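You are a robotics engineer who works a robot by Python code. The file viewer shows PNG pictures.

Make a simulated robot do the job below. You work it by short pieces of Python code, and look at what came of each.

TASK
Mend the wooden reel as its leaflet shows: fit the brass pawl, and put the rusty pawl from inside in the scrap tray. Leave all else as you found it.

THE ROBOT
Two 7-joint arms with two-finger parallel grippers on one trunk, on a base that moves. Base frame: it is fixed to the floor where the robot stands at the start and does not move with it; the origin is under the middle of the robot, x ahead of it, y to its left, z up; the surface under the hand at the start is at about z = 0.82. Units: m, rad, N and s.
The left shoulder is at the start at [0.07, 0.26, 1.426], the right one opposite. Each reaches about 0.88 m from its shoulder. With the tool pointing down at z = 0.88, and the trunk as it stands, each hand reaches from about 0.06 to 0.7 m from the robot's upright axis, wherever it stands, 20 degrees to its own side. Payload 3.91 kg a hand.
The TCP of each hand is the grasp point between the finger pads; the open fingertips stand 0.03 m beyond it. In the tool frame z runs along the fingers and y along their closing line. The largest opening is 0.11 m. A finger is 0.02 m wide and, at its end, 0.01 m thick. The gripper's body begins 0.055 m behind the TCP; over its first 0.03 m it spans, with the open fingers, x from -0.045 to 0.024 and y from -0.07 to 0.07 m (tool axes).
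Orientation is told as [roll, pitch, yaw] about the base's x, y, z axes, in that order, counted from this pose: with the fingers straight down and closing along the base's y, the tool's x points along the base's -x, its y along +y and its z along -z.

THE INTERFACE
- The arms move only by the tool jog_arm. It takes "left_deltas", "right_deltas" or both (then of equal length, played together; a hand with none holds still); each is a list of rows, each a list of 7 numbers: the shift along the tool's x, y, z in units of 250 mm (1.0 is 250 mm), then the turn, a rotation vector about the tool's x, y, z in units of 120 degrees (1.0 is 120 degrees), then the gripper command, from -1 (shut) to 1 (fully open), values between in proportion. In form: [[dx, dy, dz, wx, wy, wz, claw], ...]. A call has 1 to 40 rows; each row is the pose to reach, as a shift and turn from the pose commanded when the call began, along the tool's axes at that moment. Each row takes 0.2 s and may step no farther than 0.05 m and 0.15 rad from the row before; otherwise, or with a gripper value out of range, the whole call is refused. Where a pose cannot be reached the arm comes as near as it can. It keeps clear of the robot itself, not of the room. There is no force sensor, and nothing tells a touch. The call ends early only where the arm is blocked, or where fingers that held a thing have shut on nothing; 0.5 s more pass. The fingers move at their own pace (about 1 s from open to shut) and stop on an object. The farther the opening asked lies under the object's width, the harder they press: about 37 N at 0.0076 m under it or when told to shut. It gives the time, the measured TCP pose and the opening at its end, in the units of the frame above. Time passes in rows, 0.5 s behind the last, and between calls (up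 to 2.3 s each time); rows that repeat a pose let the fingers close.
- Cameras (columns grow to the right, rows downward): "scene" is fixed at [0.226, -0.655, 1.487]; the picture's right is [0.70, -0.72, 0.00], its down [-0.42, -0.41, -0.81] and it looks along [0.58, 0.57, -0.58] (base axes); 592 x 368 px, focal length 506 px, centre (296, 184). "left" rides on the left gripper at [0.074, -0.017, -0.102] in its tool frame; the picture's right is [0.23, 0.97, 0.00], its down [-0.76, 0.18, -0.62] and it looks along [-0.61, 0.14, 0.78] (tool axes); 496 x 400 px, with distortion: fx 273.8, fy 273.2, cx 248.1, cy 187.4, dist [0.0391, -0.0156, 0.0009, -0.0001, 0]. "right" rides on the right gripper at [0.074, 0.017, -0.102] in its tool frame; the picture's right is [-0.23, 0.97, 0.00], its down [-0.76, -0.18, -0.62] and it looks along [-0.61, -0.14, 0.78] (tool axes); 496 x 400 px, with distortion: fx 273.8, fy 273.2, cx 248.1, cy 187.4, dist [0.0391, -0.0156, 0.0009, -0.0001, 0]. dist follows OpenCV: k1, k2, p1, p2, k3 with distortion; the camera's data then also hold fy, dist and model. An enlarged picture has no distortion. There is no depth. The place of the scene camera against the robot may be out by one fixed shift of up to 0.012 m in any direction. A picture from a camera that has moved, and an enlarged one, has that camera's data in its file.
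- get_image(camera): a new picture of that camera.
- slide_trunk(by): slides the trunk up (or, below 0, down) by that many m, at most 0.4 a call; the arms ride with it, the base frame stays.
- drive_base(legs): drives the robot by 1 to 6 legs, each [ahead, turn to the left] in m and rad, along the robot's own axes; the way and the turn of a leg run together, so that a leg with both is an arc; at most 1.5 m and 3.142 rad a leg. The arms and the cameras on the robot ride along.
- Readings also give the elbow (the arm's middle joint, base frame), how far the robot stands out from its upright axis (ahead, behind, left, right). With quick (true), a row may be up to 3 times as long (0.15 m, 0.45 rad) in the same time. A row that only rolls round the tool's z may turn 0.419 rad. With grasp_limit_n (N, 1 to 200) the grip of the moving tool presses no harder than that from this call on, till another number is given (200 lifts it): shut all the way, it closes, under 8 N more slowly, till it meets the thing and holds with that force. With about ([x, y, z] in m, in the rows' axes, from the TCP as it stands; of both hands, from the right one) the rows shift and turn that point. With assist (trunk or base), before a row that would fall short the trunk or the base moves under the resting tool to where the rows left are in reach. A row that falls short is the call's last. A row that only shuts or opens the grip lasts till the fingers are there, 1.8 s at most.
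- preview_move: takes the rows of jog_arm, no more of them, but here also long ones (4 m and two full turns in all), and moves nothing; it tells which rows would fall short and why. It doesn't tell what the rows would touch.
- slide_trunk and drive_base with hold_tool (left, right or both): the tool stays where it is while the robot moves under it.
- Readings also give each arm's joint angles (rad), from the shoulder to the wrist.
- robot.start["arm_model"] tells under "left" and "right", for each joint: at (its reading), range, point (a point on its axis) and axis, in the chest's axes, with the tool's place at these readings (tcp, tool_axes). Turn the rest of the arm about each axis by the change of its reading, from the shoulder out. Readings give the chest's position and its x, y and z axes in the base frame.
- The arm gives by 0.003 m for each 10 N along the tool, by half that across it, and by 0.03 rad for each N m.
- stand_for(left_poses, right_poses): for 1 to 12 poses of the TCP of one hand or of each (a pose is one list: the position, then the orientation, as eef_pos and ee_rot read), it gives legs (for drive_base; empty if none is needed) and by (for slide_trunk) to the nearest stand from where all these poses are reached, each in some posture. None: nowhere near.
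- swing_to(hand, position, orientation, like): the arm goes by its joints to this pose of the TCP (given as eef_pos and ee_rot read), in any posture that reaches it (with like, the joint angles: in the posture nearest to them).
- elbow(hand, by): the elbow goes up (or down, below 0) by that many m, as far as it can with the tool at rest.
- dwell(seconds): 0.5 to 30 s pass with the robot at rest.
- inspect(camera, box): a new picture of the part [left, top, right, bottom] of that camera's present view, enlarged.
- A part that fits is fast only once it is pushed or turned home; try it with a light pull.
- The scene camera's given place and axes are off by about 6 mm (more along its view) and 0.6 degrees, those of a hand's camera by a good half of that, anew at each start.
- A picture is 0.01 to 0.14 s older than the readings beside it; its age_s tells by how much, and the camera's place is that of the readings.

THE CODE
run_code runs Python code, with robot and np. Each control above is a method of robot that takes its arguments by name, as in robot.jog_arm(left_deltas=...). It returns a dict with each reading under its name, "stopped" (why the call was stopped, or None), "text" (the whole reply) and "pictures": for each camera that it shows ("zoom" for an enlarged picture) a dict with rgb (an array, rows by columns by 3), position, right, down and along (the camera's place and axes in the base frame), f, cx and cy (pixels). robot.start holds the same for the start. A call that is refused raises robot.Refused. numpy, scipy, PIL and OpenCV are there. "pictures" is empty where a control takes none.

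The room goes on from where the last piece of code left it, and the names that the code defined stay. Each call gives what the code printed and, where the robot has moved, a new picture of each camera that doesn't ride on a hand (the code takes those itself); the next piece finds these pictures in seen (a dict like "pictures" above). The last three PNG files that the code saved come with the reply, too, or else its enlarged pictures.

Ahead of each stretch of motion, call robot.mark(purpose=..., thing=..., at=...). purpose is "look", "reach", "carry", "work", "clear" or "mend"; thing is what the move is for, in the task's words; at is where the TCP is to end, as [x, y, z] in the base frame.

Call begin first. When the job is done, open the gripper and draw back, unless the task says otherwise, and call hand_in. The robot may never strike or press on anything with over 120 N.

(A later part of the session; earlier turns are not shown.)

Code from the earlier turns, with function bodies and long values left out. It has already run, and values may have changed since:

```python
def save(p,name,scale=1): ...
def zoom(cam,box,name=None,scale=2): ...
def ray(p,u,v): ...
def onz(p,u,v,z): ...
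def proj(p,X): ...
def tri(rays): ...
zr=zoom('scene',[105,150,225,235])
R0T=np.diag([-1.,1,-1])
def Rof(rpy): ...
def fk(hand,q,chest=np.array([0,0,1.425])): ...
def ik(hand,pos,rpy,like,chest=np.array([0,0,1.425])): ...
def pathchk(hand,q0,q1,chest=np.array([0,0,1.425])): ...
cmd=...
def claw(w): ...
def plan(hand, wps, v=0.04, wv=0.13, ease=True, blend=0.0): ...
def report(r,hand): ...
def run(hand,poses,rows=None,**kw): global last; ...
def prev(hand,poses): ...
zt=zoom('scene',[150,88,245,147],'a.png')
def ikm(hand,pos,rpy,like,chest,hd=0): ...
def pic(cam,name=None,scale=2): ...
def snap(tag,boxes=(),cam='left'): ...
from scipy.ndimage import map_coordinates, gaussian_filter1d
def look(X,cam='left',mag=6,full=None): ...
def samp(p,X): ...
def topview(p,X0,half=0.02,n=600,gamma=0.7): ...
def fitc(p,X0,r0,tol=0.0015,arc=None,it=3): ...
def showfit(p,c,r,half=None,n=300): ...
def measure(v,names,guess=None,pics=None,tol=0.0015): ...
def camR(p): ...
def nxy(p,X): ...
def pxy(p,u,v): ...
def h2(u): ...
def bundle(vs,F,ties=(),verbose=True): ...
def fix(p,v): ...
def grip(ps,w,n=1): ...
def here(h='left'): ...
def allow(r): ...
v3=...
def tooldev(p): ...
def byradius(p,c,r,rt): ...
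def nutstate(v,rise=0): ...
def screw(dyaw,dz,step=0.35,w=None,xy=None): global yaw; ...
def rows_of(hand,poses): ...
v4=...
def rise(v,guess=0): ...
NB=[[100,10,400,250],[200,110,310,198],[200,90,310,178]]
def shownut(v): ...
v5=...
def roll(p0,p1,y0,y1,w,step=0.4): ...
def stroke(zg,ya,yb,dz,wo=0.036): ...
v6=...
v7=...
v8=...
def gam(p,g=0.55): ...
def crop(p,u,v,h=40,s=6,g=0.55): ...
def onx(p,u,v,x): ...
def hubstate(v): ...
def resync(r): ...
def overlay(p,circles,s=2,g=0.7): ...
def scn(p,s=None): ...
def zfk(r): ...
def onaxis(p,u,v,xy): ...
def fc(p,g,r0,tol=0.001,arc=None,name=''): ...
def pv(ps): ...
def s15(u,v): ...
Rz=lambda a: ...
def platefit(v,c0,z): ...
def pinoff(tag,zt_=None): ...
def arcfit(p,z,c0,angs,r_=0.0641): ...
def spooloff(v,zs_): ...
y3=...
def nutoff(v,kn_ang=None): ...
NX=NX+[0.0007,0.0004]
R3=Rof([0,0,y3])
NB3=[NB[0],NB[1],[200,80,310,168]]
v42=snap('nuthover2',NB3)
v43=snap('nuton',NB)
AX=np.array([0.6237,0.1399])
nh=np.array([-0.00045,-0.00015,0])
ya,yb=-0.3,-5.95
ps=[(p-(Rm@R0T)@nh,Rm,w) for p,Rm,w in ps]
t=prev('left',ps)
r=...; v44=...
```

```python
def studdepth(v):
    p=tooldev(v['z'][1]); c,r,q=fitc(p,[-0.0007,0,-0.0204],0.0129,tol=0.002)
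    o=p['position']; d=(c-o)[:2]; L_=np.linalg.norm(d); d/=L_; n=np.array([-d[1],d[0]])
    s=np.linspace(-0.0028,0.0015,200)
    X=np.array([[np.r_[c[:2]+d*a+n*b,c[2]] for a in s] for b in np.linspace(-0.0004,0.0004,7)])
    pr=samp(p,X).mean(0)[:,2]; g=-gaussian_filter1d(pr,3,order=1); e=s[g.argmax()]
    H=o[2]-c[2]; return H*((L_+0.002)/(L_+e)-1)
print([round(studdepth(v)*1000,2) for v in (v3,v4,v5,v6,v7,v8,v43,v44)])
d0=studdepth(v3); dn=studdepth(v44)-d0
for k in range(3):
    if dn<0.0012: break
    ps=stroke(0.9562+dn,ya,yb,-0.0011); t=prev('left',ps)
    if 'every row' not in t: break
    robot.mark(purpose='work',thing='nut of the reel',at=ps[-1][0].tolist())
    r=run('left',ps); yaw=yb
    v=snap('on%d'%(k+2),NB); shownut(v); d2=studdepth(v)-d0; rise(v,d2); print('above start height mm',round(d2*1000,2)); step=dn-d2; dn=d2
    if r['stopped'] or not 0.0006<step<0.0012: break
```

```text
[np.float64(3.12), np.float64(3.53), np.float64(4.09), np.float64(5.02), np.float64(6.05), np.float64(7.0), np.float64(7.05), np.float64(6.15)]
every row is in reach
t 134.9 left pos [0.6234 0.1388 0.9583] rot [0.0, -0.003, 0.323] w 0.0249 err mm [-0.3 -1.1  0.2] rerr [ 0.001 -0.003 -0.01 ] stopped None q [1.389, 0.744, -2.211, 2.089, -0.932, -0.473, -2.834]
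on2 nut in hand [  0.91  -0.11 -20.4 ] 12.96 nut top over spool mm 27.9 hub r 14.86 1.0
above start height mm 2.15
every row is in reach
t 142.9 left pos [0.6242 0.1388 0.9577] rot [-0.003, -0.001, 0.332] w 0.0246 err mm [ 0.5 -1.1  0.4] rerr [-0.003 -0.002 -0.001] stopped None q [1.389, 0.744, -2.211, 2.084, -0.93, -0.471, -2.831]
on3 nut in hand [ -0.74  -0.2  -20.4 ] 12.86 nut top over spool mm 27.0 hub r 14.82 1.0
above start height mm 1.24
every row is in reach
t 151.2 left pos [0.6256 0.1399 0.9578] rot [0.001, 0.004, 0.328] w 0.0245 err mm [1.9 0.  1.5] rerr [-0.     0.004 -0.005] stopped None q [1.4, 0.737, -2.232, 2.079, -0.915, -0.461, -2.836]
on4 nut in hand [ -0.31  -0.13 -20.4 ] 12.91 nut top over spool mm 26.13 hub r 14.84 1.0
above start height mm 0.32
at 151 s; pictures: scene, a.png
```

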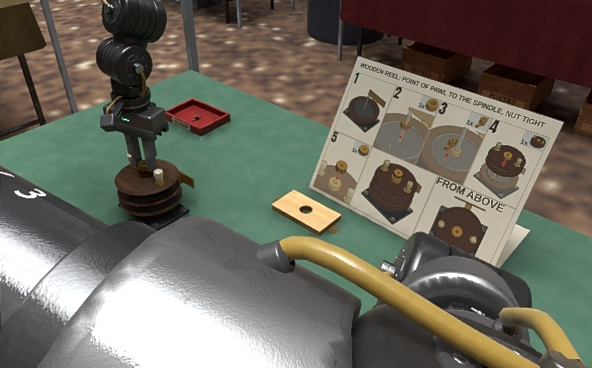

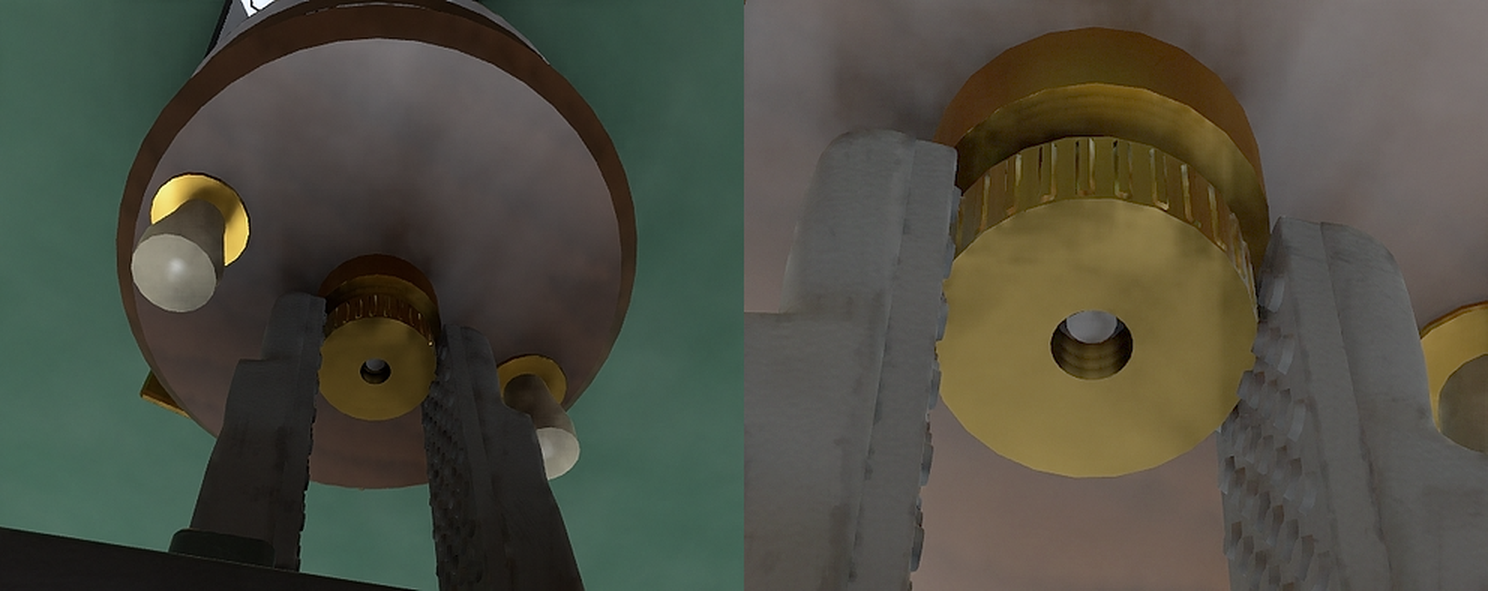

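```python
def knurl(v):
    p=tooldev(v['z'][1]); c,r,q=fitc(p,[-0.0005,0,-0.0204],0.0129,tol=0.002)
    a=np.radians(np.linspace(150,235,850)); zz=np.linspace(-0.001,-0.008,40)
    X=np.stack([c[0]+np.outer(np.ones(40),np.cos(a))*0.013,c[1]+np.outer(np.ones(40),np.sin(a))*0.013,c[2]+np.outer(zz,np.ones(850))],-1)
    return (255*(samp(p,X)/255)**0.5).astype(np.uint8)
ps=stroke(0.9562+dn,-2.1,-4.4,-0.0004); t=prev('left',ps)
if 'every row' in t:
    robot.mark(purpose='work',thing='nut of the reel',at=ps[-1][0].tolist())
    r=run('left',ps); yaw=-4.4
    v50=snap('seat1',NB); shownut(v50); print('above start height mm',round((studdepth(v50)-d0)*1000,2)); KN=[knurl(v50)]
```

```text
every row is in reach
t 156.5 left pos [0.6256 0.14   0.9575] rot [0.0, 0.002, 1.879] w 0.0246 err mm [1.9 0.1 1.4] rerr [-0.002 -0.001 -0.004] stopped None q [1.328, 0.773, -2.114, 2.077, -0.995, -0.482, -1.302]
above start height mm 0.02
at 156 s; pictures: scene, a.png
```

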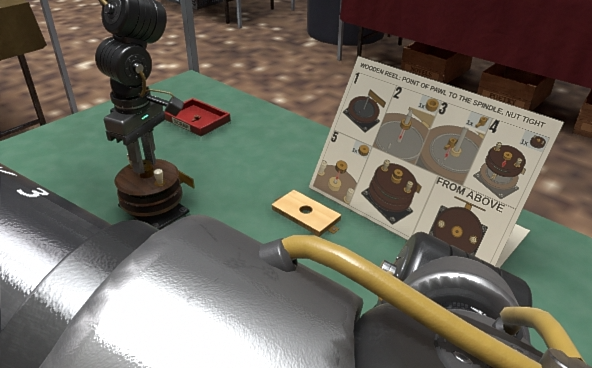

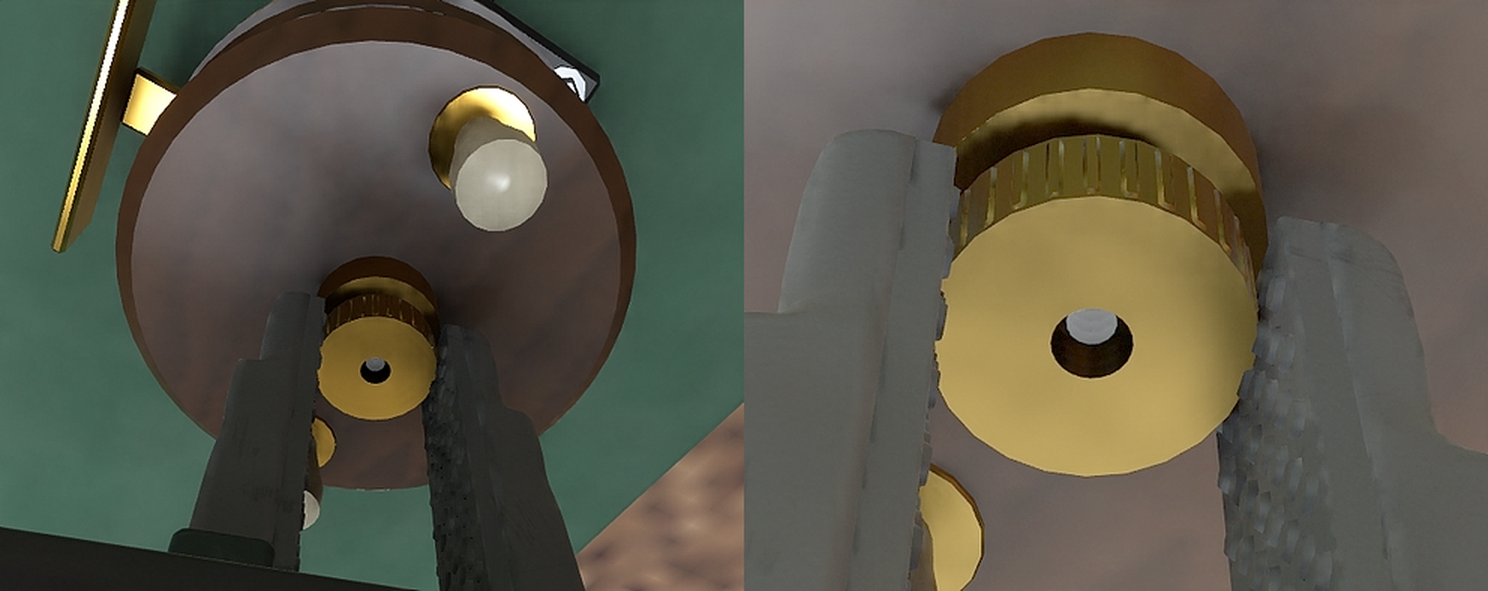

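```python
def tighten(d):
    global yaw
    p=cmd['left']['p']; r=run('left',roll(p,p,yaw,yaw-d,0.0,step=0.12)); yaw-=d
    v=snap('seat',NB); shownut(v); print('above start height mm',round((studdepth(v)-d0)*1000,2)); KN.append(knurl(v)); save(np.vstack(KN),'b.png',1.5); return v
v51=tighten(0.36)
```

```text
t 157.8 left pos [0.6256 0.14   0.9574] rot [0.001, 0.002, 1.527] w 0.0248 err mm [1.9 0.1 1.3] rerr [-0.002  0.001  0.004] stopped None q [1.335, 0.768, -2.126, 2.075, -0.986, -0.476, -1.655]
above start height mm -0.05
at 158 s; pictures: scene, a.png, b.png
```

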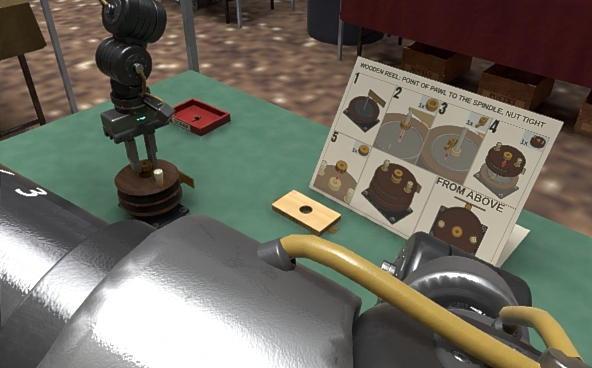

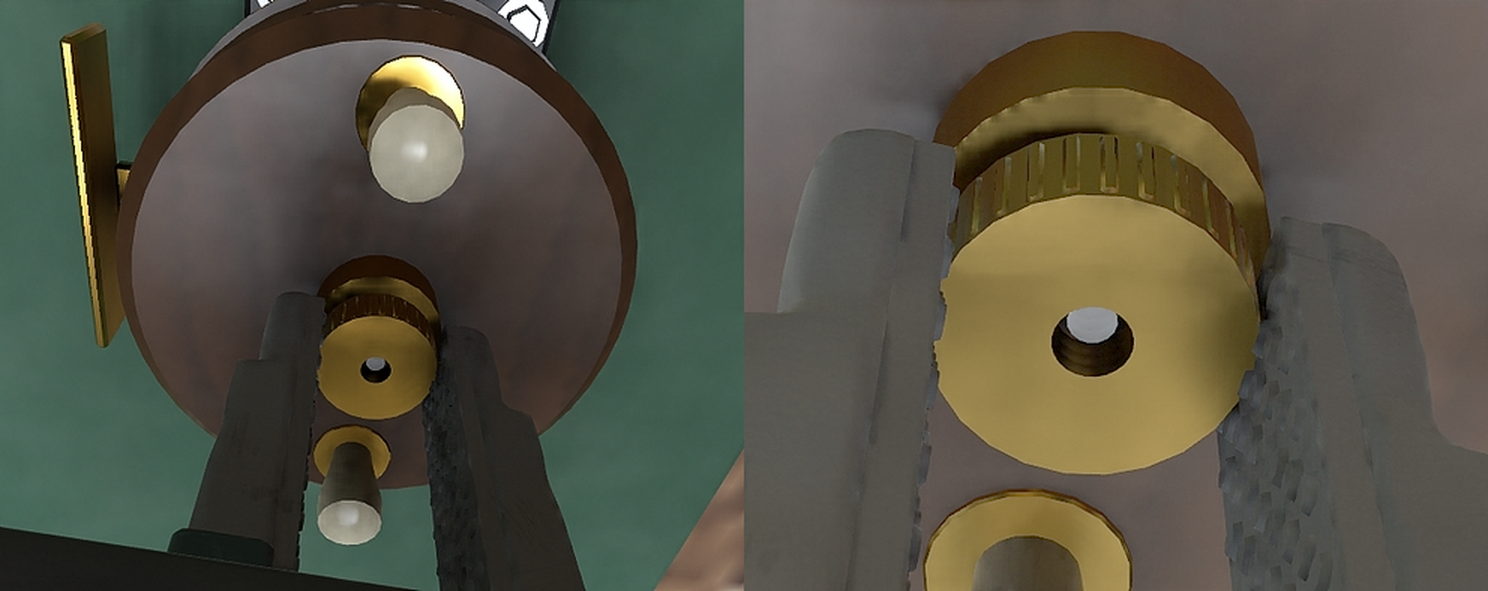

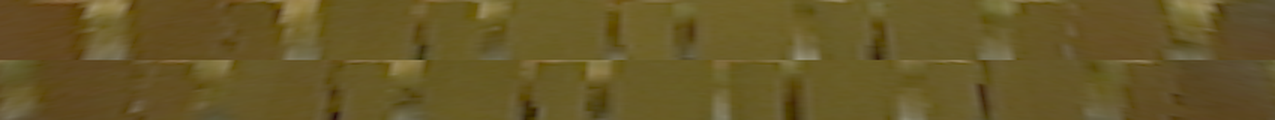

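```python
p=cmd['left']['p'].copy()
ps=roll(p,p,yaw,yaw-0.16,0.0,step=0.08); yaw-=0.16
ps+=[(p+[0,0,dz],Rof([0,0,yaw]),0.0) for dz in (0.0015,0.003)]
robot.mark(purpose='work',thing='nut of the reel',at=ps[-1][0].tolist())
r=run('left',ps)
v52=snap('seat3',NB); shownut(v52); print('above start height mm',round((studdepth(v52)-d0)*1000,2))
def knurlw(v,a0=60,a1=150):
    y=v['rd']['left_ee_rot'][2]
    p=tooldev(v['z'][1]); c,r,q=fitc(p,[-0.0005,0,-0.0204],0.0129,tol=0.002)
    a=np.radians(np.linspace(255,335,800))-y; zz=np.linspace(0.0005,-0.009,80)
    X=np.stack([c[0]+np.outer(np.ones(80),np.cos(a))*0.013,c[1]+np.outer(np.ones(80),np.sin(a))*0.013,c[2]+np.outer(zz,np.ones(800))],-1)
    return (255*(samp(p,X)/255)**0.5).astype(np.uint8)
save(np.vstack([knurlw(v) for v in (v3,v50,v51,v52)]),'b.png',1.5)
```

```text
t 159.2 left pos [0.6255 0.141  0.9561] rot [-0.001, 0.001, 1.365] w 0.0243 err mm [ 1.8  1.1 -3. ] rerr [-0.001 -0.001  0.002] stopped None q [1.36, 0.761, -2.161, 2.082, -0.965, -0.476, -1.808]
above start height mm -0.05
at 159 s; pictures: scene, a.png, b.png
```

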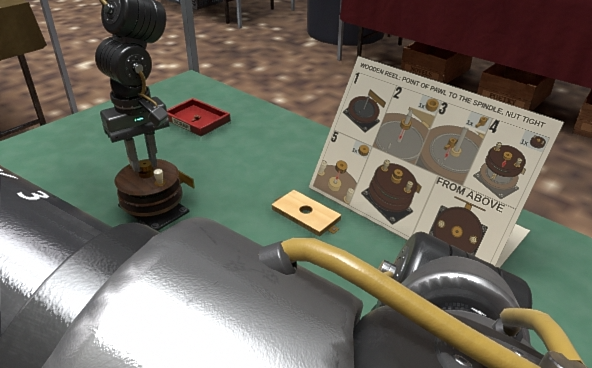

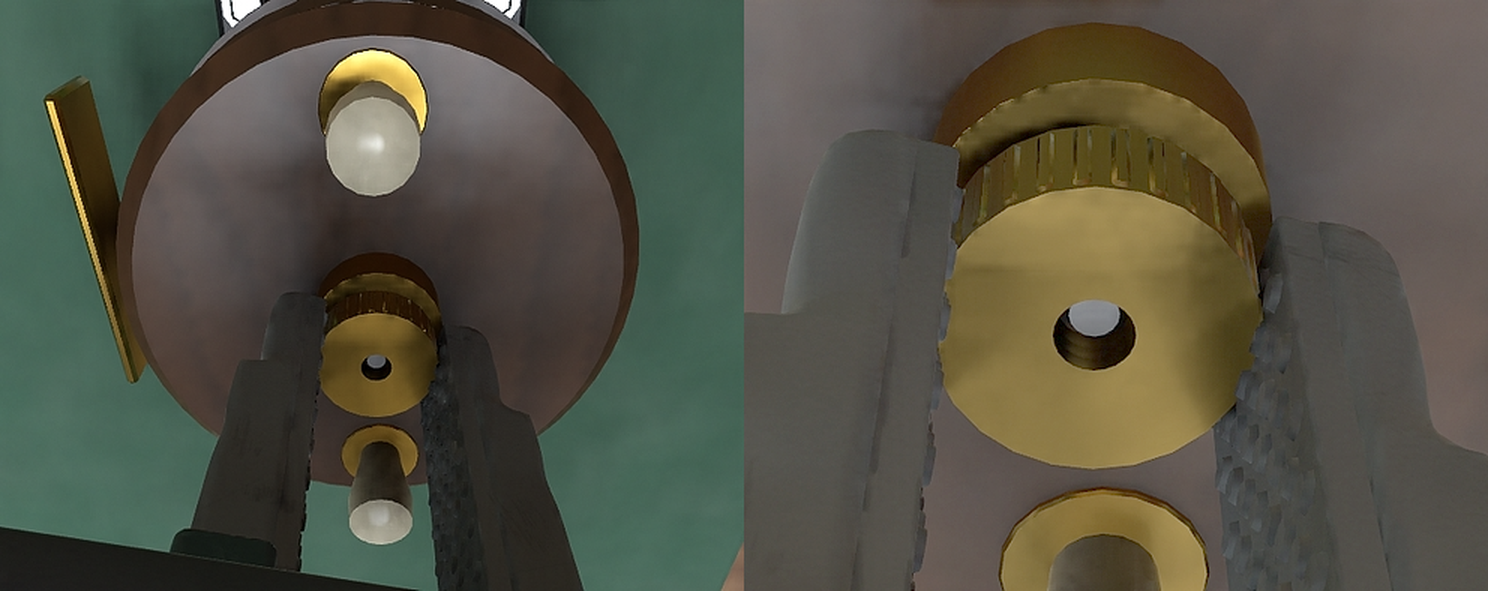

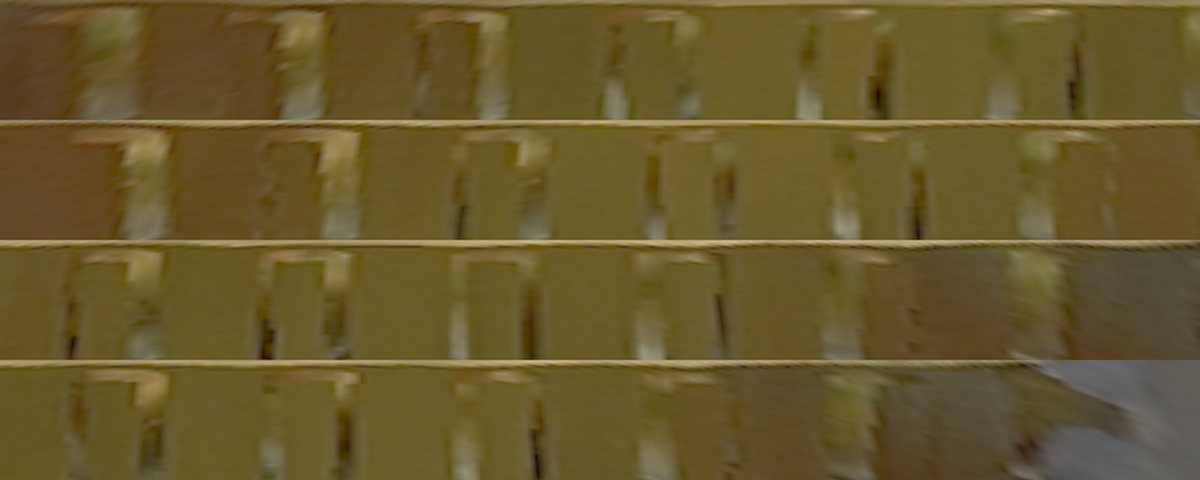

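```python
Rn=Rof([0,0,yaw]); END=[0.56,0.25,1.03]
ps=[(p+[0,0,0.0005],Rn,0.0),(p+[0,0,0.0005],Rn,0.038)]
cm=dict(cmd['left']); cmd['left']=dict(p=ps[-1][0],R=Rn,w=0.038)
ps+=plan('left',[((p[0],p[1],0.995),None,0.038),(END,yaw+0.5,0.11)],v=0.03,blend=0.3); cmd['left']=cm
t=prev('left',ps)
if 'every row' in t:
    robot.mark(purpose='clear',thing='wooden reel',at=END)
    r=run('left',ps)
    zf=zoom('scene',[105,150,225,235]); save(np.hstack([zr['rgb'],zf['rgb']]),'a.png',1.5)
    zf2=zoom('scene',[150,88,245,147]); save(np.hstack([zt['rgb'],zf2['rgb']]),'b.png',1.2)
    pic('left','c.png',1.5)
```

```text
every row is in reach
t 161.6 left pos [0.5585 0.2487 1.0293] rot [0.002, 0.005, 1.864] w 0.1095 err mm [-1.5 -1.3 -0.7] rerr [-0.005  0.     0.001] stopped None q [1.443, 1.187, -2.145, 2.45, -1.119, -0.548, -1.381]
at 162 s; pictures: scene, a.png, b.png, c.png
```

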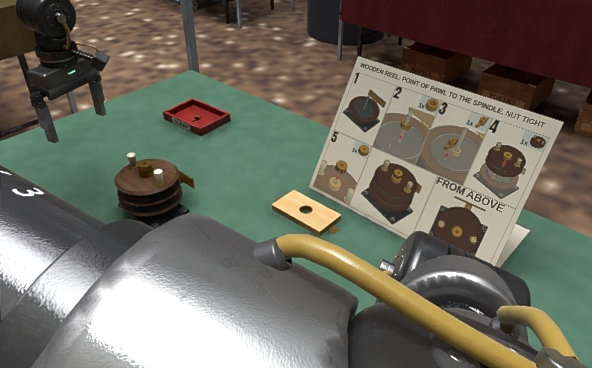

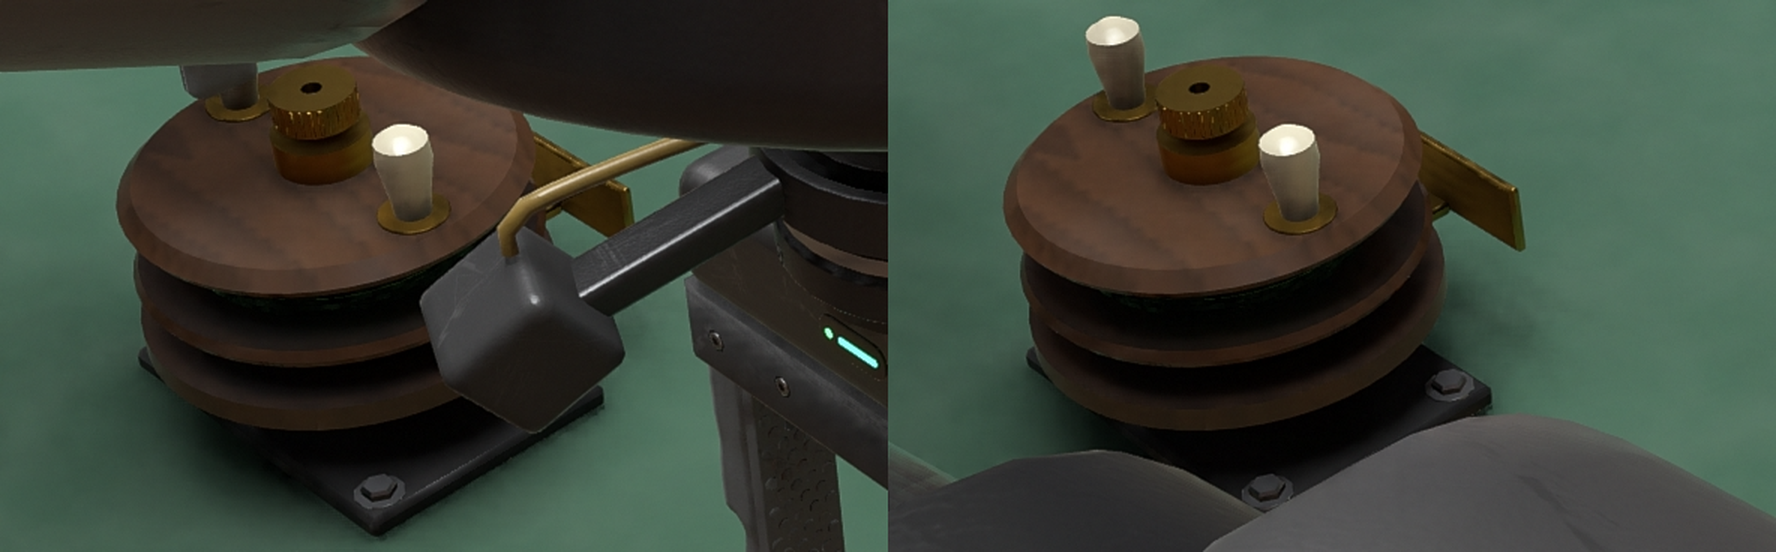

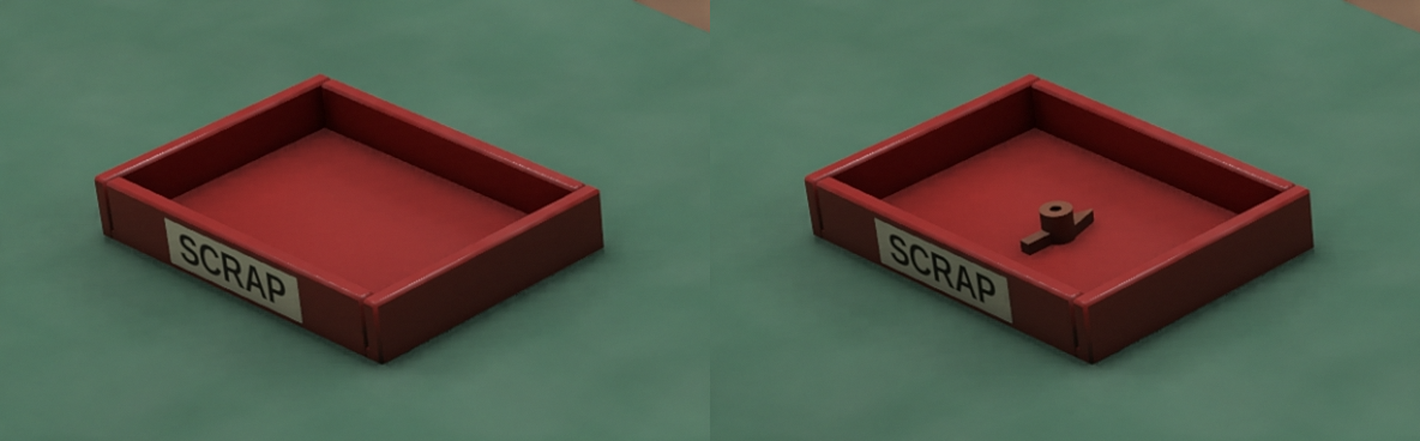

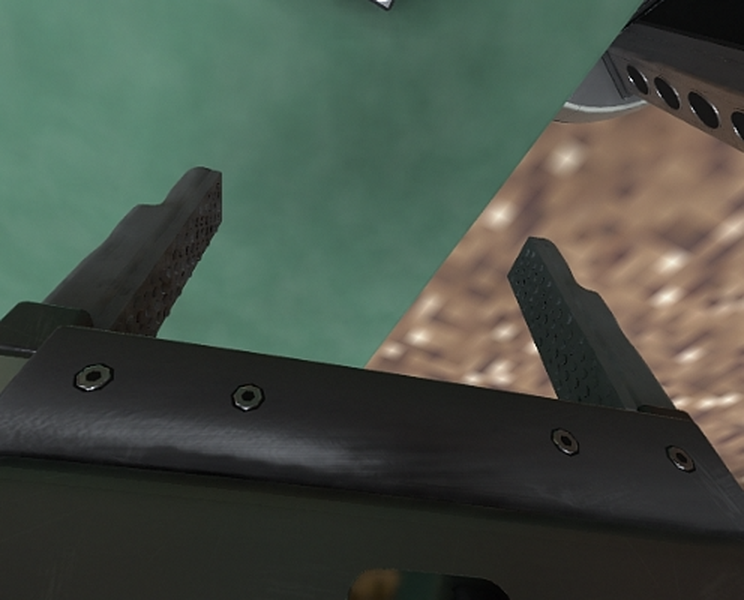

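Request:
hand_in()

```text
Handed in.
```

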